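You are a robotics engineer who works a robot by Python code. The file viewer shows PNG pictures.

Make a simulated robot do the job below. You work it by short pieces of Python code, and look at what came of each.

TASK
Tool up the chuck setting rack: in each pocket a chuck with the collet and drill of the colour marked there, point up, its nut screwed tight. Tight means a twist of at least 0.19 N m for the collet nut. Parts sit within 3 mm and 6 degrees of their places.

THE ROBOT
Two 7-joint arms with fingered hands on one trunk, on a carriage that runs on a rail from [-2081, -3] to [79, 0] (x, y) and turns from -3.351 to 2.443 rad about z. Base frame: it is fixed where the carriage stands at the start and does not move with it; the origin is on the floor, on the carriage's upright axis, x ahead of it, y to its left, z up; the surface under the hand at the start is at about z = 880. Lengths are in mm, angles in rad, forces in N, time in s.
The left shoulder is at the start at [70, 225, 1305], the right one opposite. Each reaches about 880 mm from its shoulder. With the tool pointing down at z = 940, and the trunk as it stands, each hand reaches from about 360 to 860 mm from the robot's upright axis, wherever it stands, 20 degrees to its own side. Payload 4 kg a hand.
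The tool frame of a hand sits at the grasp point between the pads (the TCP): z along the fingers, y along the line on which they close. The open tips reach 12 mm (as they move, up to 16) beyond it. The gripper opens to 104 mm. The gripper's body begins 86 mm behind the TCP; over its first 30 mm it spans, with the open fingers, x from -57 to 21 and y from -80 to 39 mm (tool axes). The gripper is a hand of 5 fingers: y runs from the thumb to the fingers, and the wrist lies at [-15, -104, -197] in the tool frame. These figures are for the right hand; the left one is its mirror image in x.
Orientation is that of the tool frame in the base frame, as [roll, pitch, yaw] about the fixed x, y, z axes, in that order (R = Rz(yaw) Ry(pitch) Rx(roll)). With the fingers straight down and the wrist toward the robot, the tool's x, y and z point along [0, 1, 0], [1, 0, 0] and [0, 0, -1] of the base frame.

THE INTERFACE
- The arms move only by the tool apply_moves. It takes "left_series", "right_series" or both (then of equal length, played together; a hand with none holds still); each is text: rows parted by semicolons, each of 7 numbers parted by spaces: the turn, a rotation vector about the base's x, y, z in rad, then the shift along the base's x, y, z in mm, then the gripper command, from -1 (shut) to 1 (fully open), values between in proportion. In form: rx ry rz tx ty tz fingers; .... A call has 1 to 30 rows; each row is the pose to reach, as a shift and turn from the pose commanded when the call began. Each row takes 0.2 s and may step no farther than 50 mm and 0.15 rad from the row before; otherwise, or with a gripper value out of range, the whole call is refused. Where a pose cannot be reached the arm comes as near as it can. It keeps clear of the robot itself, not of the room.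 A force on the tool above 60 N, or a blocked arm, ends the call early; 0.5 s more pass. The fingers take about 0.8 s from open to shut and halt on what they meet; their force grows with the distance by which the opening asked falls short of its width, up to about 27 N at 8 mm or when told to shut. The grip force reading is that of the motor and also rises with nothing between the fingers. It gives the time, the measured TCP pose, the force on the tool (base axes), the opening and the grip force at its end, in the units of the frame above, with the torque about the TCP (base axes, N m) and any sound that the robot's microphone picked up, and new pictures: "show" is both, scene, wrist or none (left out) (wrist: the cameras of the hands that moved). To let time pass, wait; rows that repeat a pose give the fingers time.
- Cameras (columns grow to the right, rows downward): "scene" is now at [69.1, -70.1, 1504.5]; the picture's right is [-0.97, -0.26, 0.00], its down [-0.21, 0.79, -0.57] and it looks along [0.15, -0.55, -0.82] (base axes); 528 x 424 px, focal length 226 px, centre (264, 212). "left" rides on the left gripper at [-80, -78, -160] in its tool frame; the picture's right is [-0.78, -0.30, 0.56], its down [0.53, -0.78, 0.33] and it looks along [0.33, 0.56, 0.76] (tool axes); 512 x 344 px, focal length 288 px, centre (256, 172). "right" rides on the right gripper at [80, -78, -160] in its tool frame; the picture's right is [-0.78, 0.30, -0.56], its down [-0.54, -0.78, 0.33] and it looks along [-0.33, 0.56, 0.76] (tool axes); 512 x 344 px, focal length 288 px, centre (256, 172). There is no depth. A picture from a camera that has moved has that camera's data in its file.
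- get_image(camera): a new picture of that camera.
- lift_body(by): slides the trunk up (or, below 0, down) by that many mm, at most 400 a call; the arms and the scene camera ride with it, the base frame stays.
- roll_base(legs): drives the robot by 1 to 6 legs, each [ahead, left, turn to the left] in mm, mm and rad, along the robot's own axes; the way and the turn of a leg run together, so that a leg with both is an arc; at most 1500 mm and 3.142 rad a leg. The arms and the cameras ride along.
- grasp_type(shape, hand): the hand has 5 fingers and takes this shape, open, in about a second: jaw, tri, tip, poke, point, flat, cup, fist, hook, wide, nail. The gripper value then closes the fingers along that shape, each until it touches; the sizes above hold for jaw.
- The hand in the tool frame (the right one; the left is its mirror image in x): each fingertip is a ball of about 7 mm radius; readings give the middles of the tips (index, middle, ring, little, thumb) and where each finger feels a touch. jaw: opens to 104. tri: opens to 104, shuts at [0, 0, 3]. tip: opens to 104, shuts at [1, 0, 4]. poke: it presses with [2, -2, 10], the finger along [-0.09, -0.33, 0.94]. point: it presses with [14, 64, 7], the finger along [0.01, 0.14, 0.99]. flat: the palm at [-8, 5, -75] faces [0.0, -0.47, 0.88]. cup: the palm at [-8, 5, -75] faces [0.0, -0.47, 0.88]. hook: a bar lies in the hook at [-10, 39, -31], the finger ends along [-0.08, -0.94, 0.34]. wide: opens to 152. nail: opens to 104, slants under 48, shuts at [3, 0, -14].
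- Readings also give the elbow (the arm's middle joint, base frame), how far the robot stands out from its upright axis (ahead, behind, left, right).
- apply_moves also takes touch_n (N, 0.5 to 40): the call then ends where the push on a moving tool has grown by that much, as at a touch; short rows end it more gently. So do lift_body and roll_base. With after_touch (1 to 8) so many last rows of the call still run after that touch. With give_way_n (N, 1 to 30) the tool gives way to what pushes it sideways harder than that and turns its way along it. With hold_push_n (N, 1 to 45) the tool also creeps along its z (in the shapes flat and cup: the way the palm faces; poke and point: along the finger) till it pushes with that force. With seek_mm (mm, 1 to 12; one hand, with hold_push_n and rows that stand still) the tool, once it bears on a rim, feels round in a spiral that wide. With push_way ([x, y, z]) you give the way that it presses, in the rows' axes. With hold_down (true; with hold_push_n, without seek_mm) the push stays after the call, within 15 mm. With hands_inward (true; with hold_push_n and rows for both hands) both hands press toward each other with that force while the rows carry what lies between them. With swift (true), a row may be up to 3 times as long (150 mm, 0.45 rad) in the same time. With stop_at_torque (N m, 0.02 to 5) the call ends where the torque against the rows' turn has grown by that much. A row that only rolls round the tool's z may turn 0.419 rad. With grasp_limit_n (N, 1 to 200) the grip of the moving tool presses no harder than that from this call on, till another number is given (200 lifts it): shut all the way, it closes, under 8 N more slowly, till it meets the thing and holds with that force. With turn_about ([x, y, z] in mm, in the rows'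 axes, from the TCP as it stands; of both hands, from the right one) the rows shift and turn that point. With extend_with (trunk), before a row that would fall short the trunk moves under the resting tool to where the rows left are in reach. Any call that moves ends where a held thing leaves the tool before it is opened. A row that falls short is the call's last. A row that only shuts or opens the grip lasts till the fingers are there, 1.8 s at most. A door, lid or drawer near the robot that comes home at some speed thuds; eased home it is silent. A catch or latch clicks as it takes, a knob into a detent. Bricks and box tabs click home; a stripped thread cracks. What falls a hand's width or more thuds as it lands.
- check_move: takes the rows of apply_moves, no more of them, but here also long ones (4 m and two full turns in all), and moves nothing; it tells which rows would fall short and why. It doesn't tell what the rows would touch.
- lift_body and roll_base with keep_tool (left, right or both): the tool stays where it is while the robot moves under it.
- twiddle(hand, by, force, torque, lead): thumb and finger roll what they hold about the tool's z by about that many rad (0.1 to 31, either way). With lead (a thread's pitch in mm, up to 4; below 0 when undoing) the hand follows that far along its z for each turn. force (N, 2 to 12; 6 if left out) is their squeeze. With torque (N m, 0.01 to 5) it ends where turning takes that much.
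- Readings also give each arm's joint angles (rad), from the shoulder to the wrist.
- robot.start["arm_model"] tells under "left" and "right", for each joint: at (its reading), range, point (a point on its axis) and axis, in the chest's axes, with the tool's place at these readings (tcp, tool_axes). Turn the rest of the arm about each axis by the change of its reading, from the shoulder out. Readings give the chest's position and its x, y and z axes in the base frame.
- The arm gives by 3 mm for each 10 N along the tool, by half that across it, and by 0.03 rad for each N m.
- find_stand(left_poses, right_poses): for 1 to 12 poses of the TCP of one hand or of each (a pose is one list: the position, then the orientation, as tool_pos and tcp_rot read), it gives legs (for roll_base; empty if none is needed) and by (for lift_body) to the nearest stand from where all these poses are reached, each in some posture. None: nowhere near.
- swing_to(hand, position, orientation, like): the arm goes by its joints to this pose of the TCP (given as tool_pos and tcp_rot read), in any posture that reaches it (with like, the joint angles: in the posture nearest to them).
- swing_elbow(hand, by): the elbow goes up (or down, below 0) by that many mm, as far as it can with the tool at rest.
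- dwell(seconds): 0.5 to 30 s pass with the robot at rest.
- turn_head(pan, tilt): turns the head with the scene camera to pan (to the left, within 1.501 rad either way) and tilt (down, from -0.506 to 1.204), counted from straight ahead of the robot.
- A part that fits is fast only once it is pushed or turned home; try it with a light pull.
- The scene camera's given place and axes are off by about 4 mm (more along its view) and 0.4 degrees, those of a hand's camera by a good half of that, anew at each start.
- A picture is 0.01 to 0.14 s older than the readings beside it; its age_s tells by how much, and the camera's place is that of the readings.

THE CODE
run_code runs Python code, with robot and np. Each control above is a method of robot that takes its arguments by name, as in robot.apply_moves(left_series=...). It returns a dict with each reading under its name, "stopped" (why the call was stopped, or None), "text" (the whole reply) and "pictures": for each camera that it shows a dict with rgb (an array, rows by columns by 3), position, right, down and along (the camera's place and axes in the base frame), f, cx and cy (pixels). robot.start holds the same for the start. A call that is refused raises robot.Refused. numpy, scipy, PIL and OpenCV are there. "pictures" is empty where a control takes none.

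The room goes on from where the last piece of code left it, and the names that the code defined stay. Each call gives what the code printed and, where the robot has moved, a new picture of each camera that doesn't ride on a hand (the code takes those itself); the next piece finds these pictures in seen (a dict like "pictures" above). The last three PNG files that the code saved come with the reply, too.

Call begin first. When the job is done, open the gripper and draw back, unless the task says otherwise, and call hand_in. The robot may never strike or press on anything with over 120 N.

Request:
begin()

```text
The code runs in /workdir/runs/start0.
t: 0.0
left_tool_pos: [447.2, -58.5, 1181.1]
left_tcp_rot: [3.141, -0.002, 1.571]
left_ft_force: [-0.2, -0.2, 0.3]
left_torque: [0.02, 0.0, 0.0]
left_grip_width: 103.7
left_grasp_force: 0.1
left_shape: jaw
left_fingertips: [[-6.0, 57.8, 2.3], [11.2, 58.5, 4.2], [27.4, 60.1, 0.2], [43.1, 57.4, -19.0], [-0.6, -58.7, 1.2]]
left_joint angles: [1.822, 0.195, -1.562, 2.002, -1.953, 1.667, -1.356]
left_elbow: [398.2, 272.7, 1390.7]
right_tool_pos: [339.5, -445.6, 1203.6]
right_tcp_rot: [-3.141, -0.001, 1.57]
right_ft_force: [-0.2, -0.3, 0.4]
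right_torque: [0.02, 0.02, 0.01]
right_grip_width: 103.5
right_grasp_force: 0.1
right_shape: jaw
right_fingertips: [[6.2, 58.2, 2.9], [-11.8, 58.9, 4.2], [-28.2, 59.1, 0.3], [-43.0, 58.0, -19.6], [0.3, -59.0, 2.3]]
right_joint angles: [0.815, 2.306, -0.827, 2.314, 1.883, -0.709, 0.215]
right_elbow: [-80.0, -486.1, 1462.5]
trunk travel left (down, up): [-800.0, 140.0]
robot x, y, heading: [0.2, 1.1, -0.002]
stands out: [524.0, 2301.0, 330.0, 562.0]
chest position: [-0.1, 0.6, 1304.4]
chest axes: [[1.0, 0.0, 0.0], [0.0, 1.0, 0.0], [0.0, 0.0, 1.0]]
head pan, tilt: [-1.306, 0.962]
at 0 s; pictures: scene
```

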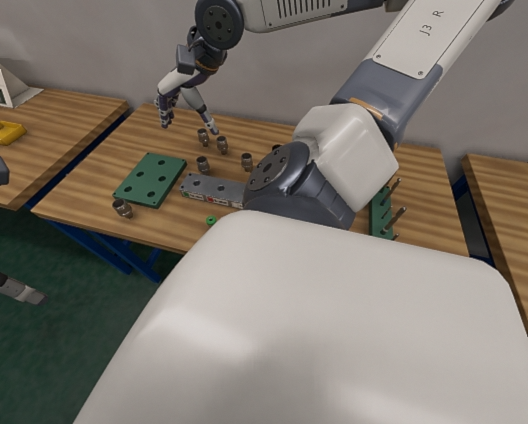

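```python
import numpy as np, json
from PIL import Image
print(robot.start.keys())
for k,v in robot.start.items():
    if k not in('pictures','text'): print(k, v)
print(dir(robot))
for c in ['scene','left','right']:
    r=robot.get_image(camera=c)
    print(r.keys())
    p=r['pictures'][c]
    print({k:v for k,v in p.items() if k!='rgb'})
    im=Image.fromarray(p['rgb']); im=im.resize((im.width*2,im.height*2),Image.LANCZOS); im.save(f'{c}.png')
```

```text
dict_keys(['stopped', 'text', 't', 'left_tool_pos', 'left_tcp_rot', 'left_ft_force', 'left_torque', 'left_grip_width', 'left_grasp_force', 'left_shape', 'left_fingertips', 'left_joint angles', 'left_elbow', 'right_tool_pos', 'right_tcp_rot', 'right_ft_force', 'right_torque', 'right_grip_width', 'right_grasp_force', 'right_shape', 'right_fingertips', 'right_joint angles', 'right_elbow', 'trunk travel left (down, up)', 'robot x, y, heading', 'stands out', 'chest position', 'chest axes', 'head pan, tilt', 'pictures', 'arm_model'])
stopped None
t 0.0
left_tool_pos [447.2, -58.5, 1181.1]
left_tcp_rot [3.141, -0.002, 1.571]
left_ft_force [-0.2, -0.2, 0.3]
left_torque [0.02, 0.0, 0.0]
left_grip_width 103.7
left_grasp_force 0.1
left_shape jaw
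left_fingertips [[-6.0, 57.8, 2.3], [11.2, 58.5, 4.2], [27.4, 60.1, 0.2], [43.1, 57.4, -19.0], [-0.6, -58.7, 1.2]]
left_joint angles [1.822, 0.195, -1.562, 2.002, -1.953, 1.667, -1.356]
left_elbow [398.2, 272.7, 1390.7]
right_tool_pos [339.5, -445.6, 1203.6]
right_tcp_rot [-3.141, -0.001, 1.57]
right_ft_force [-0.2, -0.3, 0.4]
right_torque [0.02, 0.02, 0.01]
right_grip_width 103.5
right_grasp_force 0.1
right_shape jaw
right_fingertips [[6.2, 58.2, 2.9], [-11.8, 58.9, 4.2], [-28.2, 59.1, 0.3], [-43.0, 58.0, -19.6], [0.3, -59.0, 2.3]]
right_joint angles [0.815, 2.306, -0.827, 2.314, 1.883, -0.709, 0.215]
right_elbow [-80.0, -486.1, 1462.5]
trunk travel left (down, up) [-800.0, 140.0]
robot x, y, heading [0.2, 1.1, -0.002]
stands out [524.0, 2301.0, 330.0, 562.0]
chest position [-0.1, 0.6, 1304.4]
chest axes [[1.0, 0.0, 0.0], [0.0, 1.0, 0.0], [0.0, 0.0, 1.0]]
head pan, tilt [-1.306, 0.962]
arm_model {'left': {'at': [1.82143, 0.19618, -1.56294, 2.00137, -1.95302, 1.66696, -1.3563], 'range': [[-1.15192, 2.96706], [-0.40143, 2.56563], [-2.56563, 2.56563], [0.03491, 2.51327], [-2.86234, 2.86234], [-2.00713, 2.00713], [-3.00197, 3.00197]], 'point': [[70.0, 155.0, 0.0], [70.0, 225.0, 0.0], [166.9, 244.9, 24.8], [396.8, 271.6, 83.8], [392.4, 167.4, 83.5], [343.0, -44.3, 72.5], [376.1, -44.3, 28.6]], 'axis': [[0.0, -1.0, 0.0], [-0.248, 0.0, 0.9688], [-0.9502, -0.1948, -0.2433], [0.2495, -0.0077, -0.9683], [0.2268, 0.9726, 0.0507], [0.7804, -0.2126, 0.588], [-0.6017, -0.0001, 0.7987]], 'slides': [False, False, False, False, False, False, False], 'tcp': [447.4, -59.3, -124.7], 'tool_axes': [[-0.0003, 1.0, -0.0001], [1.0, 0.0003, -0.0001], [-0.0001, -0.0001, -1.0]]}, 'right': {'at': [0.81455, 2.30523, -0.82641, 2.31343, 1.88286, -0.70843, 0.2145], 'range': [[-1.15192, 2.96706], [-0.40143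, 2.56563], [-2.56563, 2.56563], [0.03491, 2.51327], [-2.86234, 2.86234], [-2.00713, 2.00713], [-3.00197, 3.00197]], 'point': [[70.0, -155.0, 0.0], [70.0, -225.0, 0.0], [20.2, -300.7, 46.9], [-78.5, -487.2, 158.7], [24.7, -490.6, 144.2], [234.6, -460.4, 95.4], [267.7, -460.4, 51.5]], 'axis': [[0.0, -1.0, 0.0], [-0.6861, 0.0, -0.7275], [-0.4875, -0.7422, 0.4598], [0.1389, 0.454, 0.8801], [0.9647, 0.1388, -0.2238], [0.1703, -0.977, 0.1283], [0.6019, 0.0001, -0.7986]], 'slides': [False, False, False, False, False, False, False], 'tcp': [339.1, -445.4, -101.8], 'tool_axes': [[-0.0003, 1.0, -0.0001], [1.0, 0.0003, 0.0001], [0.0001, -0.0001, -1.0]]}}
['Refused', '__class__', '__delattr__', '__dict__', '__dir__', '__doc__', '__eq__', '__firstlineno__', '__format__', '__ge__', '__getattr__', '__getattribute__', '__getstate__', '__gt__', '__hash__', '__init__', '__init_subclass__', '__le__', '__lt__', '__module__', '__ne__', '__new__', '__reduce__', '__reduce_ex__', '__repr__', '__setattr__', '__sizeof__', '__static_attributes__', '__str__', '__subclasshook__', '__weakref__', '_answer', '_n', 'start']
dict_keys(['stopped', 'text', 'taken', 'pictures'])
{'position': array([  69.1,  -70.1, 1504.5]), 'right': array([-0.9652, -0.2616,  0.    ]), 'down': array([-0.2146,  0.7916, -0.5721]), 'along': array([ 0.1496, -0.5522, -0.8202]), 'f': 226.0, 'cx': 264.0, 'cy': 212.0, 'age_s': 0.041}
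dict_keys(['stopped', 'text', 'taken', 'pictures'])
{'position': array([ 369.4, -141.4, 1338.5]), 'right': array([-0.2965, -0.7766, -0.5559]), 'down': array([-0.7768,  0.5346, -0.3326]), 'along': array([ 0.5555,  0.3332, -0.7619]), 'f': 287.7, 'cx': 256.0, 'cy': 172.0, 'age_s': 0.047}
dict_keys(['stopped', 'text', 'taken', 'pictures'])
{'position': array([ 261. , -365.1, 1362.5]), 'right': array([ 0.2959, -0.7763,  0.5566]), 'down': array([-0.7759, -0.5352, -0.334 ]), 'along': array([ 0.5571, -0.3331, -0.7607]), 'f': 287.7, 'cx': 256.0, 'cy': 172.0, 'age_s': 0.026}
at 0 s; pictures: scene.png, left.png, right.png
```

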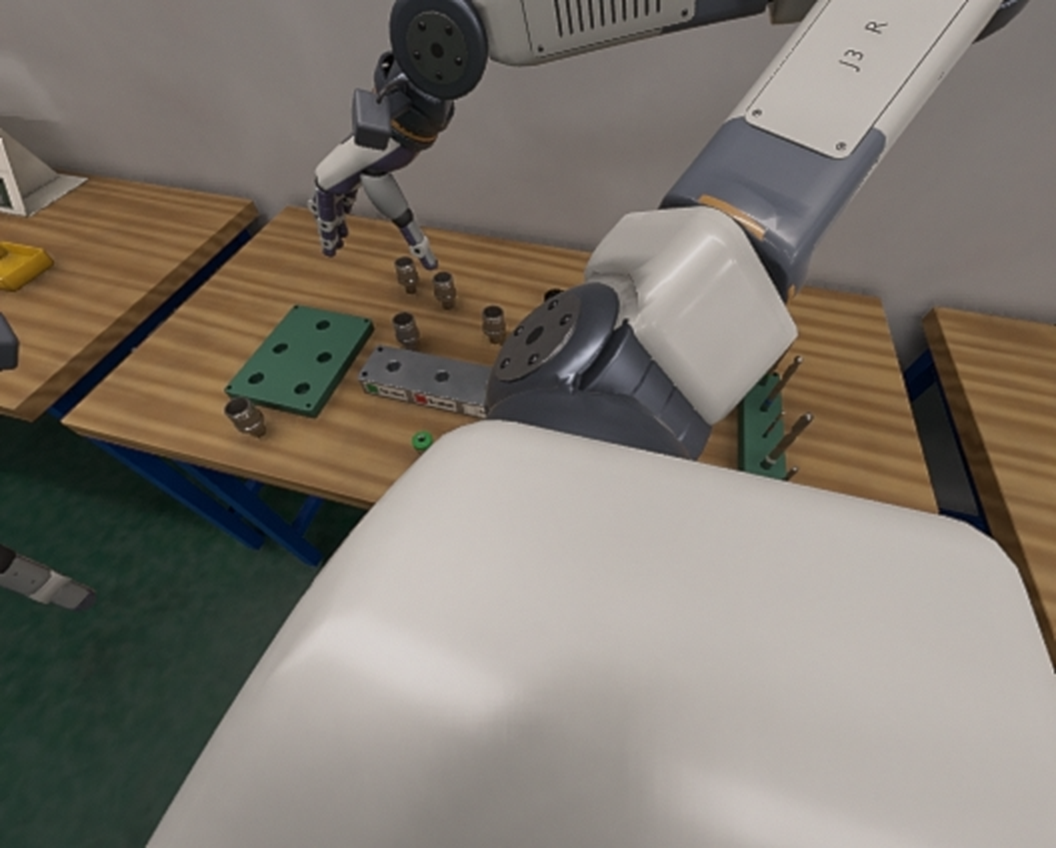

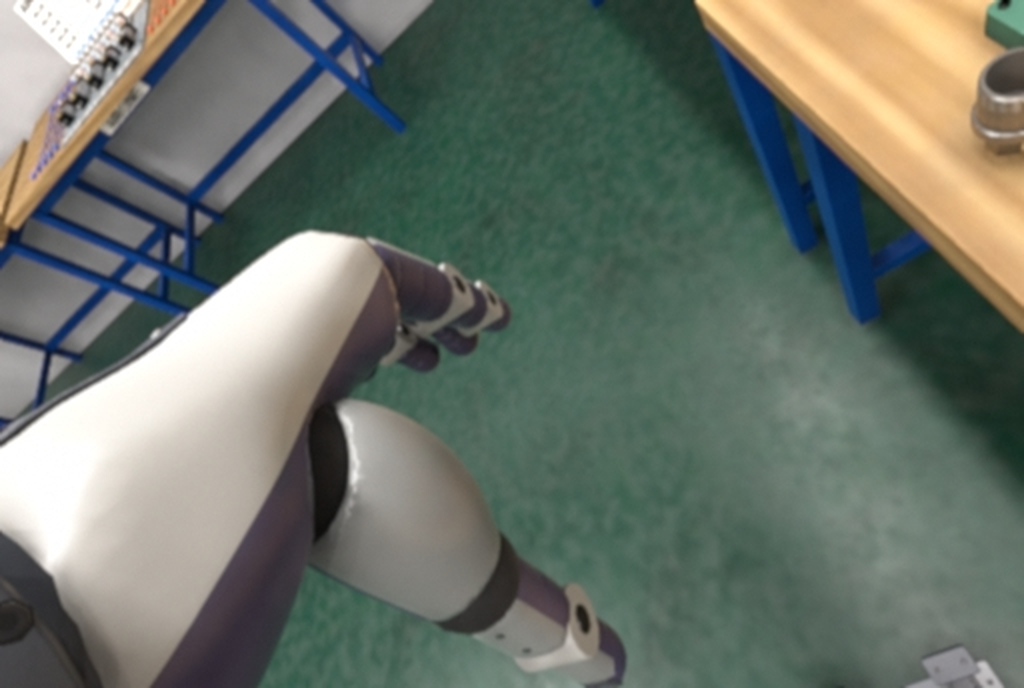

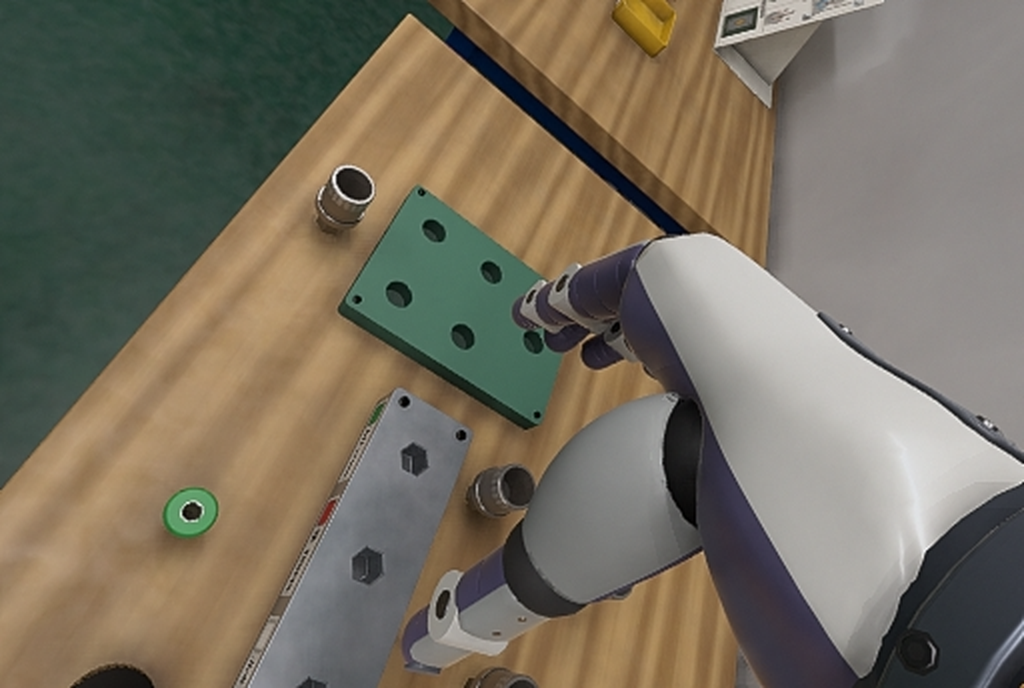

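```python
from scipy.spatial.transform import Rotation as Rot
import cv2
def ray(p,u,v):
    d=np.array(p['along'])+np.array(p['right'])*(u-p['cx'])/p['f']+np.array(p['down'])*(v-p['cy'])/p['f']
    return np.array(p['position'],float), d/np.linalg.norm(d)
def onz(p,u,v,z):
    o,d=ray(p,u,v); return o+d*(z-o[2])/d[2]
def proj(p,X):
    X=np.array(X,float)-p['position']
    z=X@p['along']
    return np.stack([p['cx']+p['f']*(X@p['right'])/z, p['cy']+p['f']*(X@p['down'])/z],-1)
def save(p,name,s=2,crop=None):
    im=Image.fromarray(p['rgb'])
    if crop: im=im.crop(crop)
    im=im.resize((int(im.width*s),int(im.height*s)),Image.LANCZOS); im.save(name+'.png')
def pic(c): return robot.get_image(camera=c)['pictures'][c]
np.set_printoptions(precision=3,suppress=True,linewidth=150)
p=pic('scene')
for n,(u,v) in dict(FL=(32,210),F=(186,254),BL=(143,104),BR=(440,149),R=(470,257),rackL=(181,193),drill=(380,220),chuck=(125,215)).items():
    print(n,onz(p,u,v,880))
```

```text
FL [ 944.267 -292.783  880.   ]
F [ 367.587 -282.285  880.   ]
BL [ 947.27  -972.834  880.   ]
BR [-443.412 -993.154  880.   ]
R [-447.63  -493.311  880.   ]
rackL [ 491.404 -492.856  880.   ]
drill [-193.502 -559.364  880.   ]
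chuck [ 627.663 -357.378  880.   ]
at 0 s; pictures: none, as the robot has not moved
```

```python
r=robot.roll_base(legs=[[0,0,-1.2]])
print(r['text'])
r=robot.turn_head(pan=-0.2,tilt=0.95)
save(r['pictures']['scene'],'scene',2)
```

```text
t: 3.3
left_tool_pos: [106.7, -438.4, 1181.2]
left_tcp_rot: [3.141, -0.002, 0.37]
left_ft_force: [0.6, 0.1, -0.5]
left_torque: [0.0, -0.01, 0.01]
left_grip_width: 103.7
left_grasp_force: 0.1
left_shape: jaw
left_fingertips: [[-6.0, 57.8, 2.3], [11.2, 58.5, 4.2], [27.4, 60.1, 0.2], [43.1, 57.4, -19.0], [-0.6, -58.7, 1.2]]
left_joint angles: [1.822, 0.195, -1.564, 2.0, -1.953, 1.667, -1.356]
left_elbow: [398.1, -270.3, 1391.5]
right_tool_pos: [-293.0, -477.1, 1203.5]
right_tcp_rot: [3.138, 0.0, 0.37]
right_ft_force: [0.4, 0.7, -0.2]
right_torque: [-0.01, -0.01, -0.02]
right_grip_width: 103.5
right_grasp_force: 0.0
right_shape: jaw
right_fingertips: [[6.2, 58.2, 2.9], [-11.8, 58.9, 4.2], [-28.2, 59.1, 0.3], [-43.0, 58.0, -19.6], [0.3, -59.0, 2.3]]
right_joint angles: [0.815, 2.306, -0.827, 2.314, 1.883, -0.707, 0.215]
right_elbow: [-484.6, -99.5, 1464.8]
trunk travel left (down, up): [-800.0, 140.0]
robot x, y, heading: [-0.3, -0.5, -1.197]
stands out: [523.0, 944.0, 329.0, 2193.0]
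chest position: [-0.4, 0.6, 1304.4]
chest axes: [[0.3606, -0.9327, 0.0001], [0.9327, 0.3606, 0.0002], [-0.0003, 0.0001, 1.0]]
head pan, tilt: [-1.306, 0.962]
at 5 s; pictures: scene, scene.png
```

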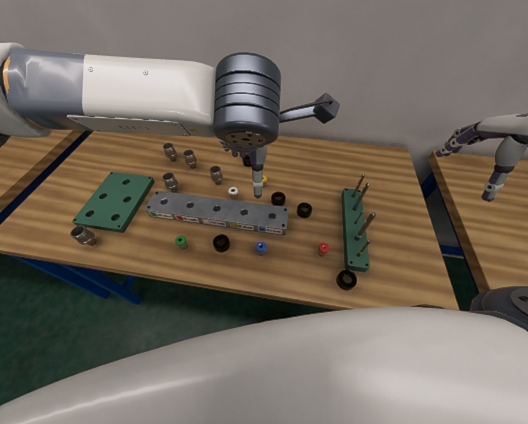

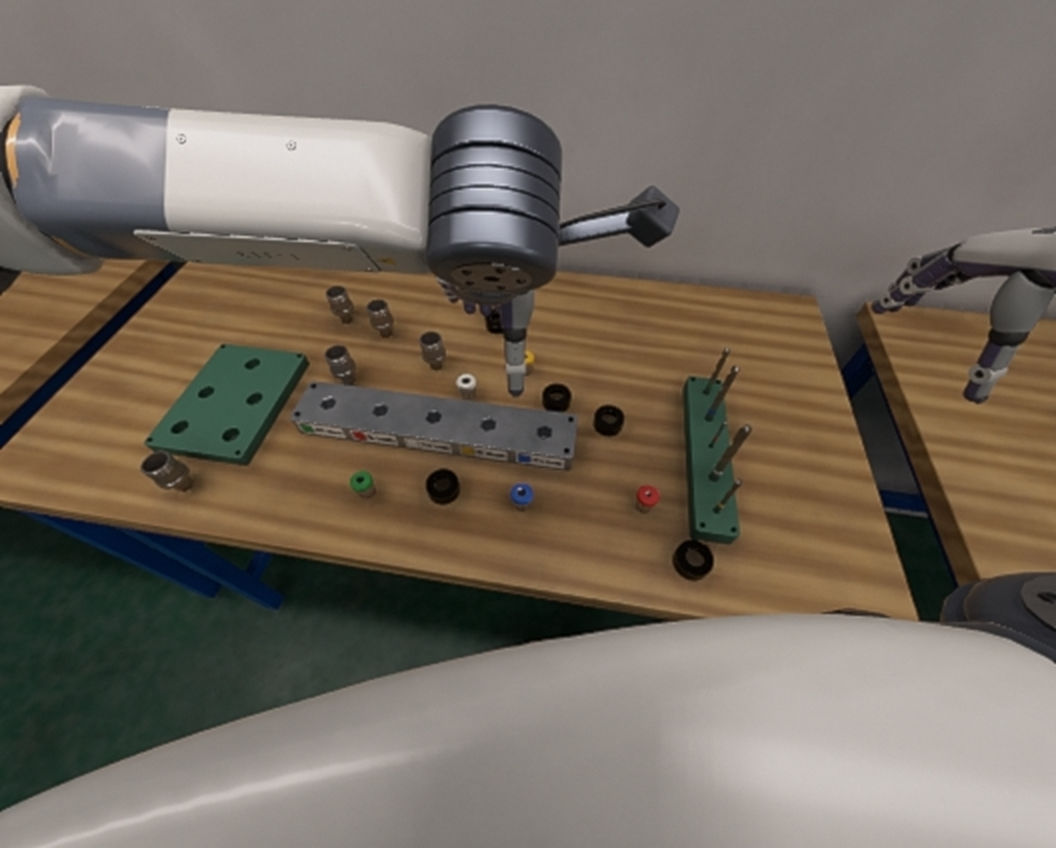

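```python
S=dict(r)
def upd(r):
    global S
    S.update({k:v for k,v in r.items() if k!='pictures'})
    return r
def pose(h):
    return np.array(S[h+'_tool_pos'],float), Rot.from_euler('xyz',S[h+'_tcp_rot'])
p=pic('scene')
save(p,'scene',4,(60,130,400,300))
save(pic('left'),'left',2); save(pic('right'),'right',2)
print(S['text'])
for n,(u,v) in dict(p1=(328,403),p2=(380,410),p3=(433,417),p4=(488,425),p5=(544,432)).items():
    print(n,onz(p,u/2,v/2,910))
```

```text
t: 5.0
left_tool_pos: [106.6, -438.9, 1180.3]
left_tcp_rot: [3.141, 0.0, 0.37]
left_ft_force: [0.5, 0.1, 0.4]
left_torque: [-0.03, 0.01, -0.03]
left_grip_width: 103.7
left_grasp_force: 0.1
left_shape: jaw
left_fingertips: [[-6.0, 57.8, 2.3], [11.2, 58.5, 4.2], [27.4, 60.1, 0.2], [43.1, 57.4, -19.0], [-0.6, -58.7, 1.2]]
left_joint angles: [1.822, 0.195, -1.562, 2.002, -1.953, 1.667, -1.356]
left_elbow: [394.5, -272.5, 1387.7]
right_tool_pos: [-292.5, -477.4, 1203.5]
right_tcp_rot: [3.14, 0.0, 0.37]
right_ft_force: [-0.2, 0.3, -0.1]
right_torque: [0.0, -0.05, 0.03]
right_grip_width: 103.5
right_grasp_force: 0.1
right_shape: jaw
right_fingertips: [[6.2, 58.2, 2.9], [-11.8, 58.9, 4.2], [-28.2, 59.1, 0.3], [-43.0, 58.0, -19.6], [0.3, -59.0, 2.3]]
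right_joint angles: [0.815, 2.306, -0.827, 2.314, 1.883, -0.709, 0.215]
right_elbow: [-485.1, -103.3, 1460.2]
trunk travel left (down, up): [-800.0, 140.0]
robot x, y, heading: [-0.3, -0.5, -1.195]
stands out: [524.0, 946.0, 330.0, 2192.0]
chest position: [-0.1, 0.6, 1304.4]
chest axes: [[0.3613, -0.9324, 0.0], [0.9324, 0.3613, 0.0], [0.0, 0.0, 1.0]]
head pan, tilt: [-0.204, 0.948]
p1 [ 438.968 -527.59   910.   ]
p2 [ 347.73  -527.925  910.   ]
p3 [ 256.927 -528.525  910.   ]
p4 [ 164.512 -527.7    910.   ]
p5 [  73.117 -529.083  910.   ]
at 5 s; pictures: scene.png, left.png, right.png
```

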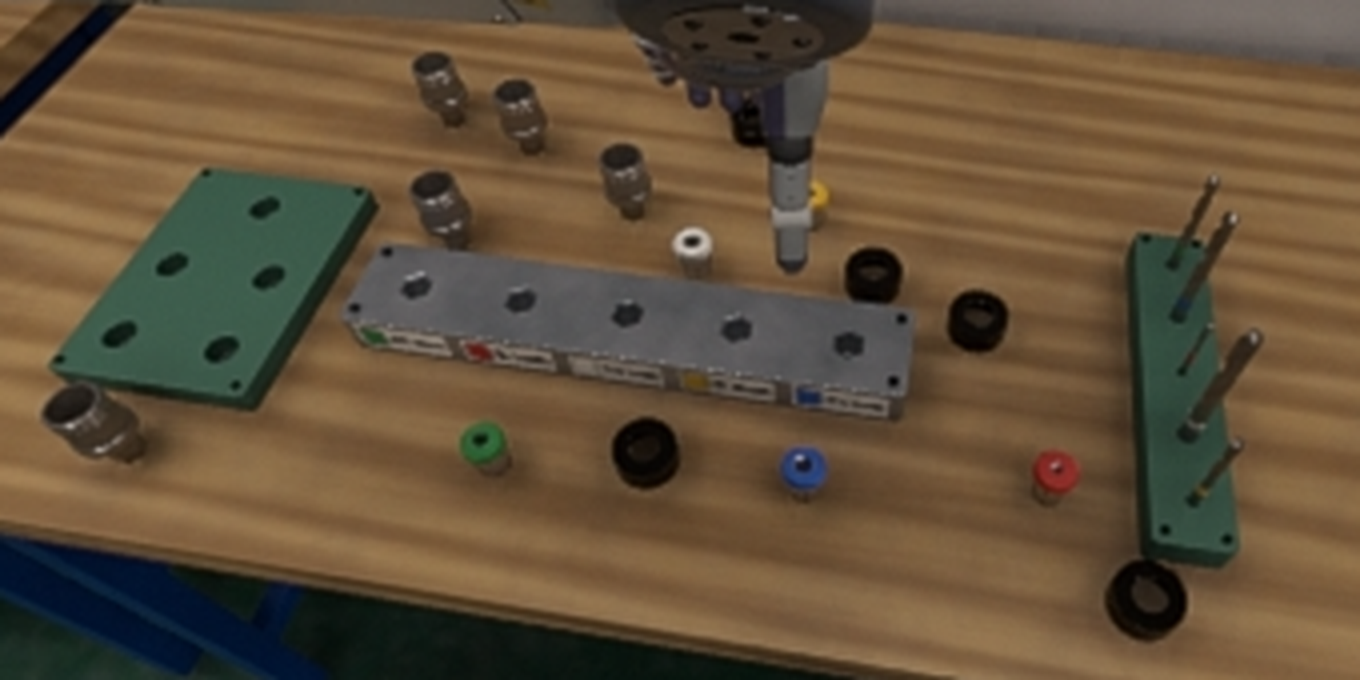

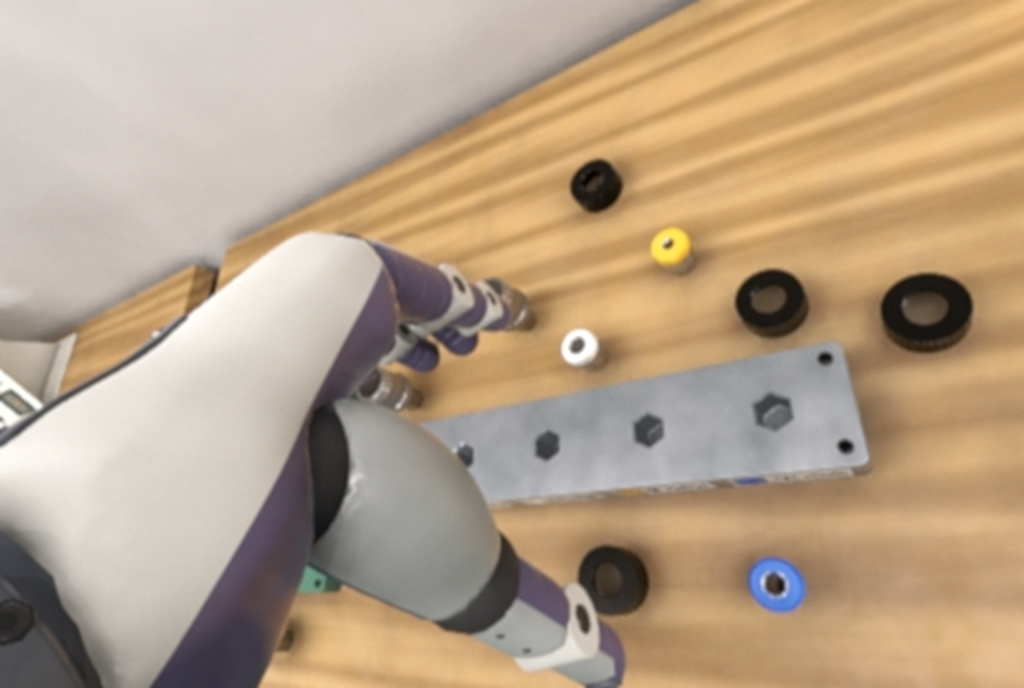

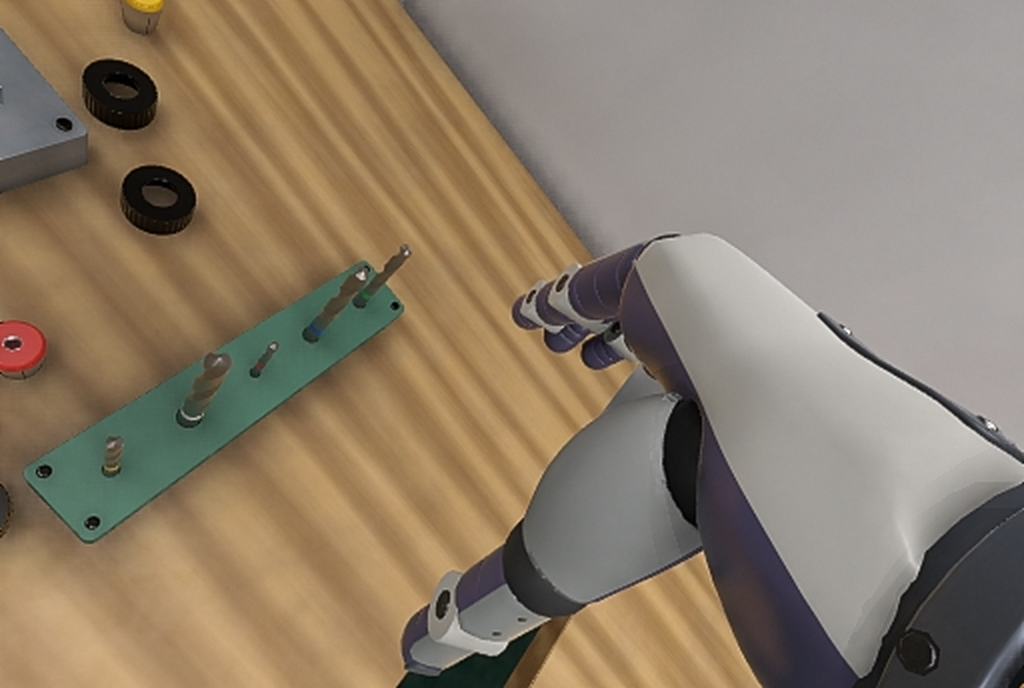

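```python
def z4(u,v): return (60+u/4,130+v/4)
pts=dict(c1=(130,452,880),c2=(457,242,880),c3=(453,120,880),c4=(533,147,880),c5=(632,210,880),
 green=(493,462,880),blue=(802,492,880),red=(1050,492,880),white=(696,270,880),yellow=(812,222,880),
 n1=(646,452,890),n2=(1146,598,890),n3=(977,320,890),n4=(873,275,890),n5=(755,125,890),
 dg=(1173,265,905),db=(1180,316,905),dr=(1183,372,905),dw=(1188,434,905),dy=(1194,500,905))
for n,(u,v,z) in pts.items(): print(n,onz(p,*z4(u,v),z))
def Rd(yaw): return Rot.from_euler('xyz',[np.pi,0,yaw])
def P6(pos,R): return list(map(float,pos))+list(map(float,R.as_euler('xyz')))
for name,poses in dict(rack=[P6([x,-528,960],Rd(0.6)) for x in (73,256,439)]).items():
    print(robot.find_stand(right_poses=poses)['text'])
```

```text
c1 [ 609.392 -356.881  880.   ]
c2 [ 444.116 -602.68   880.   ]
c3 [ 512.881 -757.79   880.   ]
c4 [ 418.743 -733.466  880.   ]
c5 [ 297.623 -667.546  880.   ]
green [ 328.689 -395.271  880.   ]
blue [  89.775 -409.893  880.   ]
red [ -94.488 -440.834  880.   ]
white [ 220.735 -606.714  880.   ]
yellow [ 128.308 -680.615  880.   ]
n1 [ 211.971 -418.257  890.   ]
n2 [-159.154 -366.117  890.   ]
n3 [ -29.141 -585.207  890.   ]
n4 [  63.648 -619.062  890.   ]
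n5 [ 204.775 -790.552  890.   ]
dg [-190.312 -660.593  905.   ]
db [-192.658 -605.693  905.   ]
dr [-191.372 -549.744  905.   ]
dw [-191.32  -493.361  905.   ]
dy [-191.75  -438.788  905.   ]
legs: [[0.0, 0.0, 0.524]]
by: 0.0
at 5 s; pictures: scene
```

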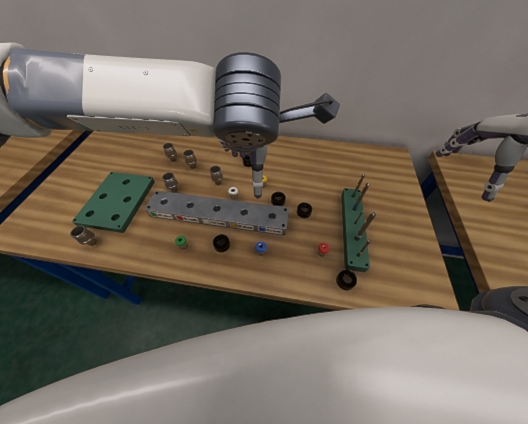

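```python
GR={'left':1.0,'right':1.0}
def g_of(w): return float(np.clip(w/52-1,-1,1))
def fmt(rows): return '; '.join(' '.join(f'{v:.4f}' for v in row) for row in rows)
def rows_to(h,pos,R=None,g=None,step=35,astep=0.11,nmin=1):
    p0,R0=pose(h)
    d=np.array(pos,float)-p0
    rv=np.zeros(3) if R is None else (R*R0.inv()).as_rotvec()
    n=max(nmin,int(np.ceil(np.linalg.norm(d)/step)),int(np.ceil(np.linalg.norm(rv)/astep)))
    g=GR[h] if g is None else g
    return [list(rv*(i+1)/n)+list(d*(i+1)/n)+[g] for i in range(n)]
def brief(h='right'):
    print(f"t={S['t']} pos={S[h+'_tool_pos']} rot={S[h+'_tcp_rot']} F={S[h+'_ft_force']} T={S[h+'_torque']} w={S[h+'_grip_width']} gf={S[h+'_grasp_force']} stop={S['stopped']}", {k:v for k,v in S.items() if 'sound' in k or 'touch' in k or 'heard' in k})
def mv(h,rows,**kw):
    global S
    r=robot.apply_moves(**{h+'_series':fmt(rows)},**kw)
    S={k:v for k,v in r.items() if k!='pictures'}
    GR[h]=rows[-1][6]
    return r
def chk(h,pos,R=None):
    return robot.check_move(**{h+'_series':fmt(rows_to(h,pos,R,step=60,astep=0.2))})['text']
def goto(h,pos,R=None,g=None,step=35,astep=0.11,nmin=1,quiet=False,**kw):
    while True:
        rows=rows_to(h,pos,R,g,step,astep,nmin)
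        r=mv(h,rows[:30],**kw)
        if len(rows)<=30 or r['stopped']: break
    p1,R1=pose(h)
    e=np.linalg.norm(p1-pos); ea=0 if R is None else (R*R1.inv()).magnitude()
    if not quiet or r['stopped'] or e>3 or ea>0.03:
        brief(h)
        if e>3 or ea>0.03: print('  OFF by',e,ea)
    return r
def call(name,**kw):
    global S
    r=getattr(robot,name)(**kw)
    if 'right_tool_pos' in r: S={k:v for k,v in r.items() if k!='pictures'}
    return r
print(chk('left',[430,-200,1200],Rd(0.6)))
r=goto('left',[430,-200,1200],Rd(0.6))
print(r['text'])
```

```text
left hand would fall short: row 4, 5, 6, 7 (row 4: joint 4 at its end (1 is at the shoulder); short by 11.0 mm and 0.0 rad; the last pose is in reach with the trunk moved by -100.0 mm; with extend_with the robot looks for a place from which the rows are in reach)
left fingertips at the last pose, as now bent (base frame): [[457.0, -251.0, 1197.0], [472.0, -242.0, 1196.0], [486.0, -234.0, 1200.0], [497.0, -223.0, 1219.0], [396.0, -151.0, 1198.0]]
t=6.9 pos=[280.3, -311.9, 1190.9] rot=[-3.137, 0.001, 0.496] F=[-0.1, -0.3, 0.0] T=[0.02, -0.01, 0.03] w=103.7 gf=0.1 stop=None {}
  OFF by 187.12164492650226 0.10410835790148029
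t: 6.9
left_tool_pos: [280.3, -311.9, 1190.9]
left_tcp_rot: [-3.137, 0.001, 0.496]
left_ft_force: [-0.1, -0.3, 0.0]
left_torque: [0.02, -0.01, 0.03]
left_grip_width: 103.7
left_grasp_force: 0.1
left_shape: jaw
left_fingertips: [[-6.0, 57.8, 2.3], [11.2, 58.5, 4.2], [27.4, 60.1, 0.2], [43.1, 57.4, -19.0], [-0.6, -58.7, 1.2]]
left_joint angles: [1.861, 0.873, -1.487, 2.51, -1.848, 1.714, -1.421]
left_elbow: [546.0, -104.4, 1375.7]
left hand out of reach, approached as far as the arm can: row 7 (row 7: joint 4 at its end (1 is at the shoulder); short by 18.0 mm and 0.017 rad)
right_tool_pos: [-293.6, -477.4, 1202.2]
right_tcp_rot: [3.14, 0.0, 0.37]
right_ft_force: [0.5, -0.3, 0.6]
right_torque: [0.02, 0.0, 0.05]
right_grip_width: 103.5
right_grasp_force: 0.1
right_shape: jaw
right_fingertips: [[6.2, 58.2, 2.9], [-11.8, 58.9, 4.2], [-28.2, 59.1, 0.3], [-43.0, 58.0, -19.6], [0.3, -59.0, 2.3]]
right_joint angles: [0.815, 2.306, -0.827, 2.313, 1.883, -0.709, 0.215]
right_elbow: [-485.1, -103.3, 1460.2]
left joints allow a turn about the tool's z of: [0.0, -5.061]
trunk travel left (down, up): [-800.0, 140.0]
robot x, y, heading: [-0.3, -0.5, -1.195]
stands out: [468.0, 946.0, 538.0, 2192.0]
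chest position: [-0.2, -0.3, 1304.7]
chest axes: [[0.3613, -0.9324, -0.0003], [0.9324, 0.3613, 0.0004], [-0.0003, -0.0005, 1.0]]
head pan, tilt: [-0.202, 0.948]
at 7 s; pictures: scene
```

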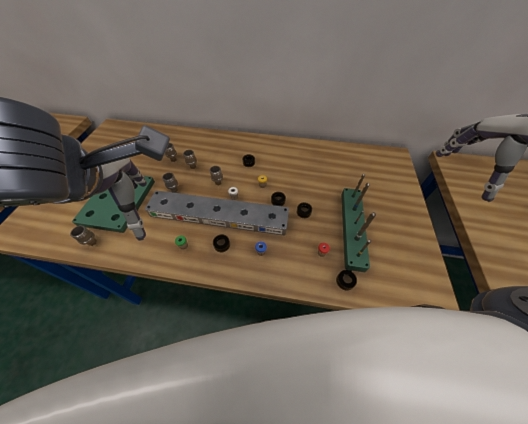

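```python
t=chk('left',[560,-300,1180],Rd(0.6)); print(t)
if 'short' not in t:
    r=goto('left',[560,-300,1180],Rd(0.6))
    print(r['text'])
```

```text
every row is in reach
left fingertips at the last pose, as now bent (base frame): [[589.0, -350.0, 1177.0], [603.0, -341.0, 1176.0], [618.0, -333.0, 1180.0], [629.0, -322.0, 1199.0], [528.0, -250.0, 1178.0]]
t=9.4 pos=[562.2, -299.3, 1179.4] rot=[3.141, -0.005, 0.597] F=[-1.0, -0.5, 0.1] T=[0.0, 0.0, 0.01] w=103.7 gf=0.0 stop=None {}
t: 9.4
left_tool_pos: [562.2, -299.3, 1179.4]
left_tcp_rot: [3.141, -0.005, 0.597]
left_ft_force: [-1.0, -0.5, 0.1]
left_torque: [0.0, 0.0, 0.01]
left_grip_width: 103.7
left_grasp_force: 0.0
left_shape: jaw
left_fingertips: [[-6.0, 57.8, 2.3], [11.2, 58.5, 4.2], [27.4, 60.1, 0.2], [43.1, 57.4, -19.0], [-0.6, -58.7, 1.2]]
left_joint angles: [1.695, 1.525, -1.463, 2.1, -1.92, 1.321, -2.318]
left_elbow: [562.6, 105.7, 1311.2]
right_tool_pos: [-293.0, -477.3, 1202.9]
right_tcp_rot: [3.14, 0.0, 0.37]
right_ft_force: [0.5, 0.6, -0.5]
right_torque: [-0.01, 0.02, 0.0]
right_grip_width: 103.5
right_grasp_force: 0.0
right_shape: jaw
right_fingertips: [[6.2, 58.2, 2.9], [-11.8, 58.9, 4.2], [-28.2, 59.1, 0.3], [-43.0, 58.0, -19.6], [0.3, -59.0, 2.3]]
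right_joint angles: [0.815, 2.306, -0.826, 2.313, 1.883, -0.709, 0.215]
right_elbow: [-485.1, -103.3, 1460.2]
left joints allow a turn about the tool's z of: [0.524, -5.585]
trunk travel left (down, up): [-800.0, 140.0]
robot x, y, heading: [-0.3, -0.5, -1.195]
stands out: [555.0, 946.0, 630.0, 2192.0]
chest position: [-0.1, 0.3, 1304.9]
chest axes: [[0.3613, -0.9324, 0.0002], [0.9324, 0.3613, 0.0002], [-0.0002, 0.0001, 1.0]]
head pan, tilt: [-0.202, 0.948]
at 9 s; pictures: scene
```

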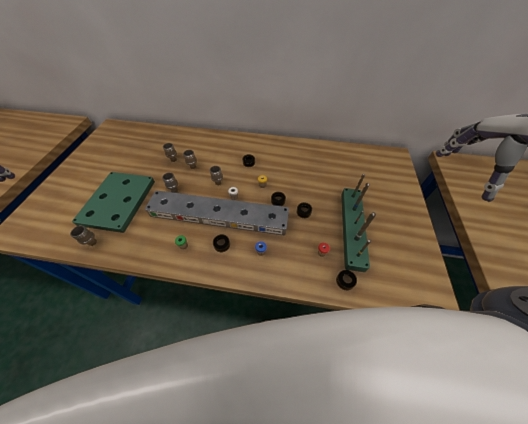

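```python
PICS={}
def snap(name,c='right',s=2,crop=None,sv=True):
    p=dict(pic(c))
    if c!='scene':
        p['tp'],p['tR']=pose(c)
    p['cam']=c
    PICS[name]=p
    if sv: save(p,name,s,crop)
    return p
def tri(obs):
    A=np.zeros((3,3)); b=np.zeros(3)
    for p,u,v in obs:
        o,d=ray(p,u,v); M=np.eye(3)-np.outer(d,d); A+=M; b+=M@o
    X=np.linalg.solve(A,b)
    return X,[np.round(proj(p,X)-[u,v],1).tolist() for p,u,v in obs]
s0=snap('s0','scene',4,(60,130,400,300)); r0=snap('r0','right',2)
for n,a,b in [('g',(1213,180),(405,250)),('b',(1230,217),(361,273)),('r',(1210,327),(274,345)),('w',(1254,336),(217,362)),('y',(1236,444),(114,441))]:
    print(n,tri([(s0,*z4(*a)),(r0,b[0]/2,b[1]/2)]))
for n,a,b in [('g',(1173,265),(359,302)),('b',(1180,316),(312,334)),('r',(1183,372),(256,372)),('w',(1188,434),(190,417)),('y',(1194,500),(112,470))]:
    print(n,tri([(s0,*z4(*a)),(r0,b[0]/2,b[1]/2)]))
print(tri([(s0,*z4(902,319)),(r0,32,62)]))
```

```text
g (array([-187.63 , -650.844, 1010.315]), [[0.3, 1.4], [1.4, -2.6]])
b (array([-187.996, -594.195, 1030.046]), [[0.5, 1.5], [1.5, -2.9]])
r (array([-188.722, -537.631,  975.844]), [[0.6, 1.2], [1.1, -2.7]])
w (array([-188.818, -481.493, 1041.853]), [[1.1, 1.7], [1.6, -4.4]])
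y (array([-188.234, -428.02 ,  999.929]), [[1.1, 1.5], [1.4, -4.2]])
g (array([-188.652, -648.5  ,  913.085]), [[0.4, 1.1], [1.0, -2.1]])
b (array([-189.681, -592.132,  916.932]), [[0.5, 1.0], [0.8, -2.1]])
r (array([-189.432, -538.067,  915.615]), [[0.7, 1.2], [0.9, -2.6]])
w (array([-189.708, -482.757,  915.832]), [[0.9, 1.3], [1.0, -3.0]])
y (array([-189.94 , -428.056,  917.875]), [[1.1, 1.4], [1.1, -3.7]])
(array([  31.381, -547.149,  922.805]), [[0.4, 1.2], [1.2, -2.4]])
at 9 s; pictures: s0.png, r0.png
```

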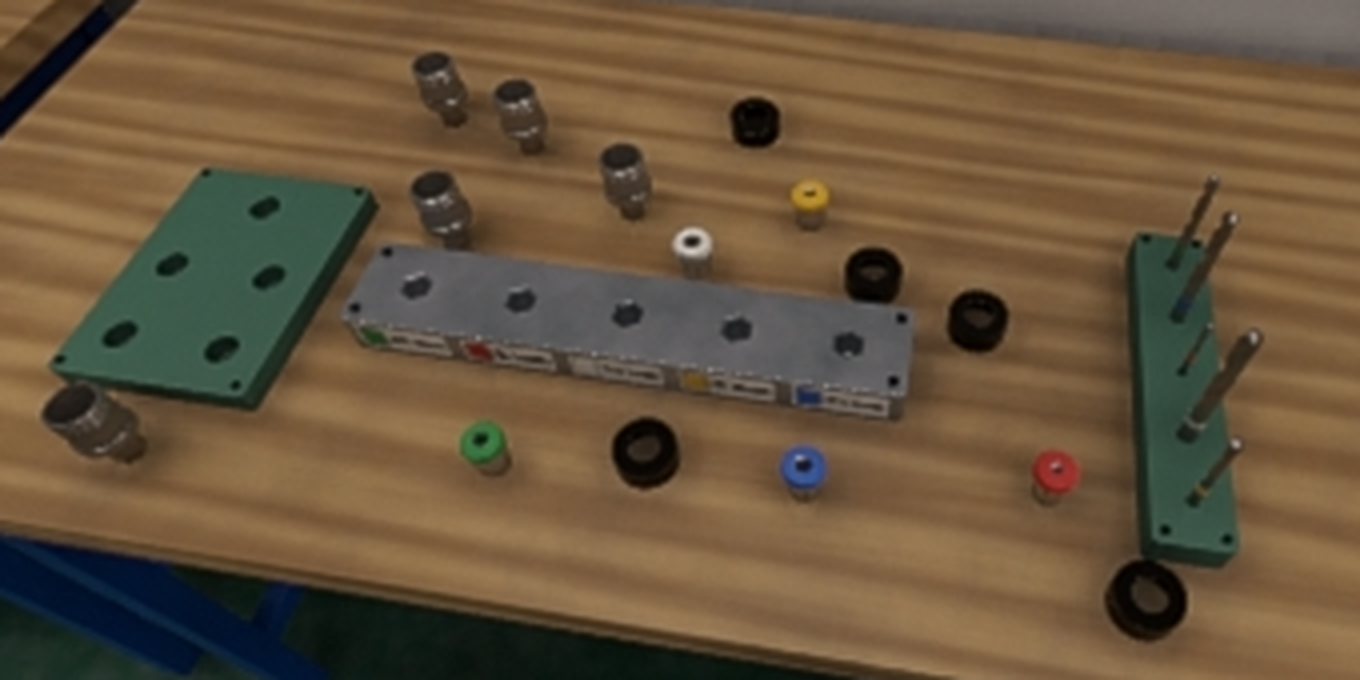

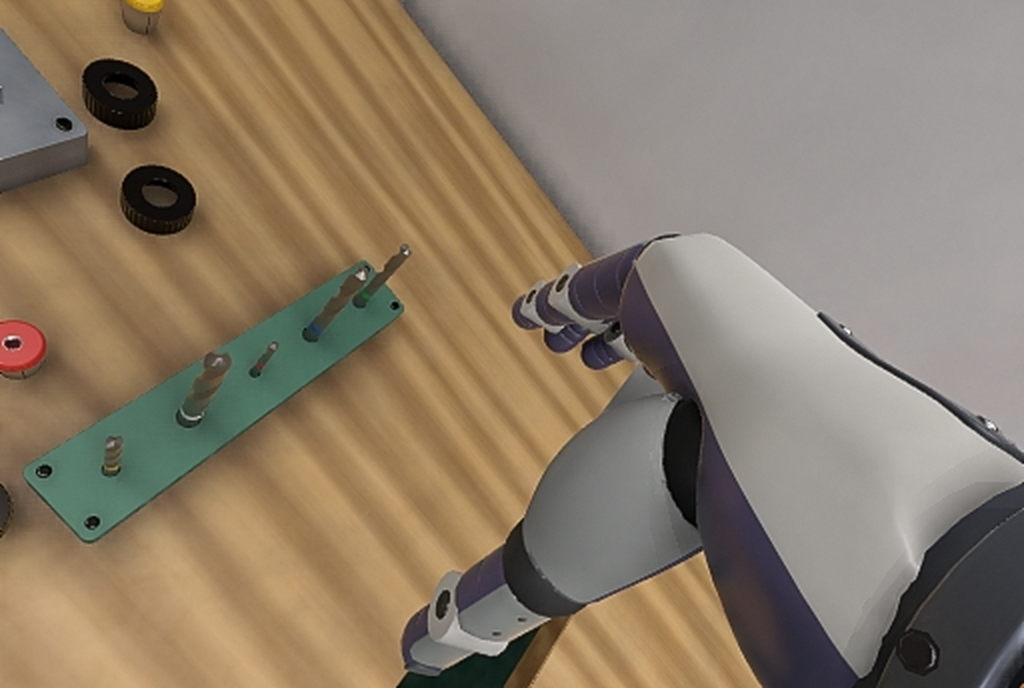

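```python
def sgo(h,pos,R=None,**kw):
    t=chk(h,pos,R)
    if 'short' in t:
        print('NOT MOVED:',t); raise RuntimeError('unreachable')
    return goto(h,pos,R,**kw)
r=sgo('right',[-280,-540,1110],Rd(0.2)); snap('a1')
r=sgo('right',[-130,-570,1110],Rd(0.2)); snap('a2')
r=sgo('right',[10,-560,1030],Rd(0.2)); snap('a3')
print(r['text'])
```

```text
t=11.5 pos=[-279.7, -539.8, 1109.2] rot=[-3.138, -0.001, 0.201] F=[0.5, -0.1, -0.6] T=[0.02, -0.03, -0.03] w=103.5 gf=0.1 stop=None {}
t=13.1 pos=[-129.8, -572.3, 1112.1] rot=[3.138, 0.001, 0.199] F=[-0.1, -0.3, 0.4] T=[0.02, 0.0, -0.03] w=103.5 gf=0.1 stop=None {}
  OFF by 3.1208973068653516 0.003860513557564258
t=14.6 pos=[8.1, -558.2, 1028.8] rot=[3.14, 0.001, 0.199] F=[-0.7, -0.1, -0.9] T=[-0.02, -0.02, -0.02] w=103.5 gf=0.1 stop=None {}
t: 14.6
left_tool_pos: [562.6, -298.6, 1180.5]
left_tcp_rot: [3.141, -0.005, 0.597]
left_ft_force: [0.2, 0.2, -0.5]
left_torque: [-0.02, 0.01, 0.0]
left_grip_width: 103.7
left_grasp_force: 0.1
left_shape: jaw
left_fingertips: [[-6.0, 57.8, 2.3], [11.2, 58.5, 4.2], [27.4, 60.1, 0.2], [43.1, 57.4, -19.0], [-0.6, -58.7, 1.2]]
left_joint angles: [1.7, 1.522, -1.459, 2.098, -1.916, 1.328, -2.318]
left_elbow: [563.2, 103.3, 1310.2]
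right_tool_pos: [8.1, -558.2, 1028.8]
right_tcp_rot: [3.14, 0.001, 0.199]
right_ft_force: [-0.7, -0.1, -0.9]
right_torque: [-0.02, -0.02, -0.02]
right_grip_width: 103.5
right_grasp_force: 0.1
right_shape: jaw
right_fingertips: [[6.2, 58.2, 2.9], [-11.8, 58.9, 4.2], [-28.2, 59.1, 0.3], [-43.0, 58.0, -19.6], [0.3, -59.0, 2.3]]
right_joint angles: [0.705, 0.724, -0.785, 2.121, 0.475, -1.682, 1.056]
right_elbow: [-318.1, -394.9, 1112.0]
right joints allow a turn about the tool's z of: [1.745, -4.014]
trunk travel left (down, up): [-800.0, 140.0]
robot x, y, heading: [-0.3, -0.5, -1.195]
stands out: [598.0, 946.0, 630.0, 2192.0]
chest position: [-0.6, 0.4, 1302.7]
chest axes: [[0.3613, -0.9324, 0.0], [0.9324, 0.3613, -0.0001], [0.0001, 0.0001, 1.0]]
head pan, tilt: [-0.202, 0.948]
at 15 s; pictures: scene, a1.png, a2.png, a3.png
```

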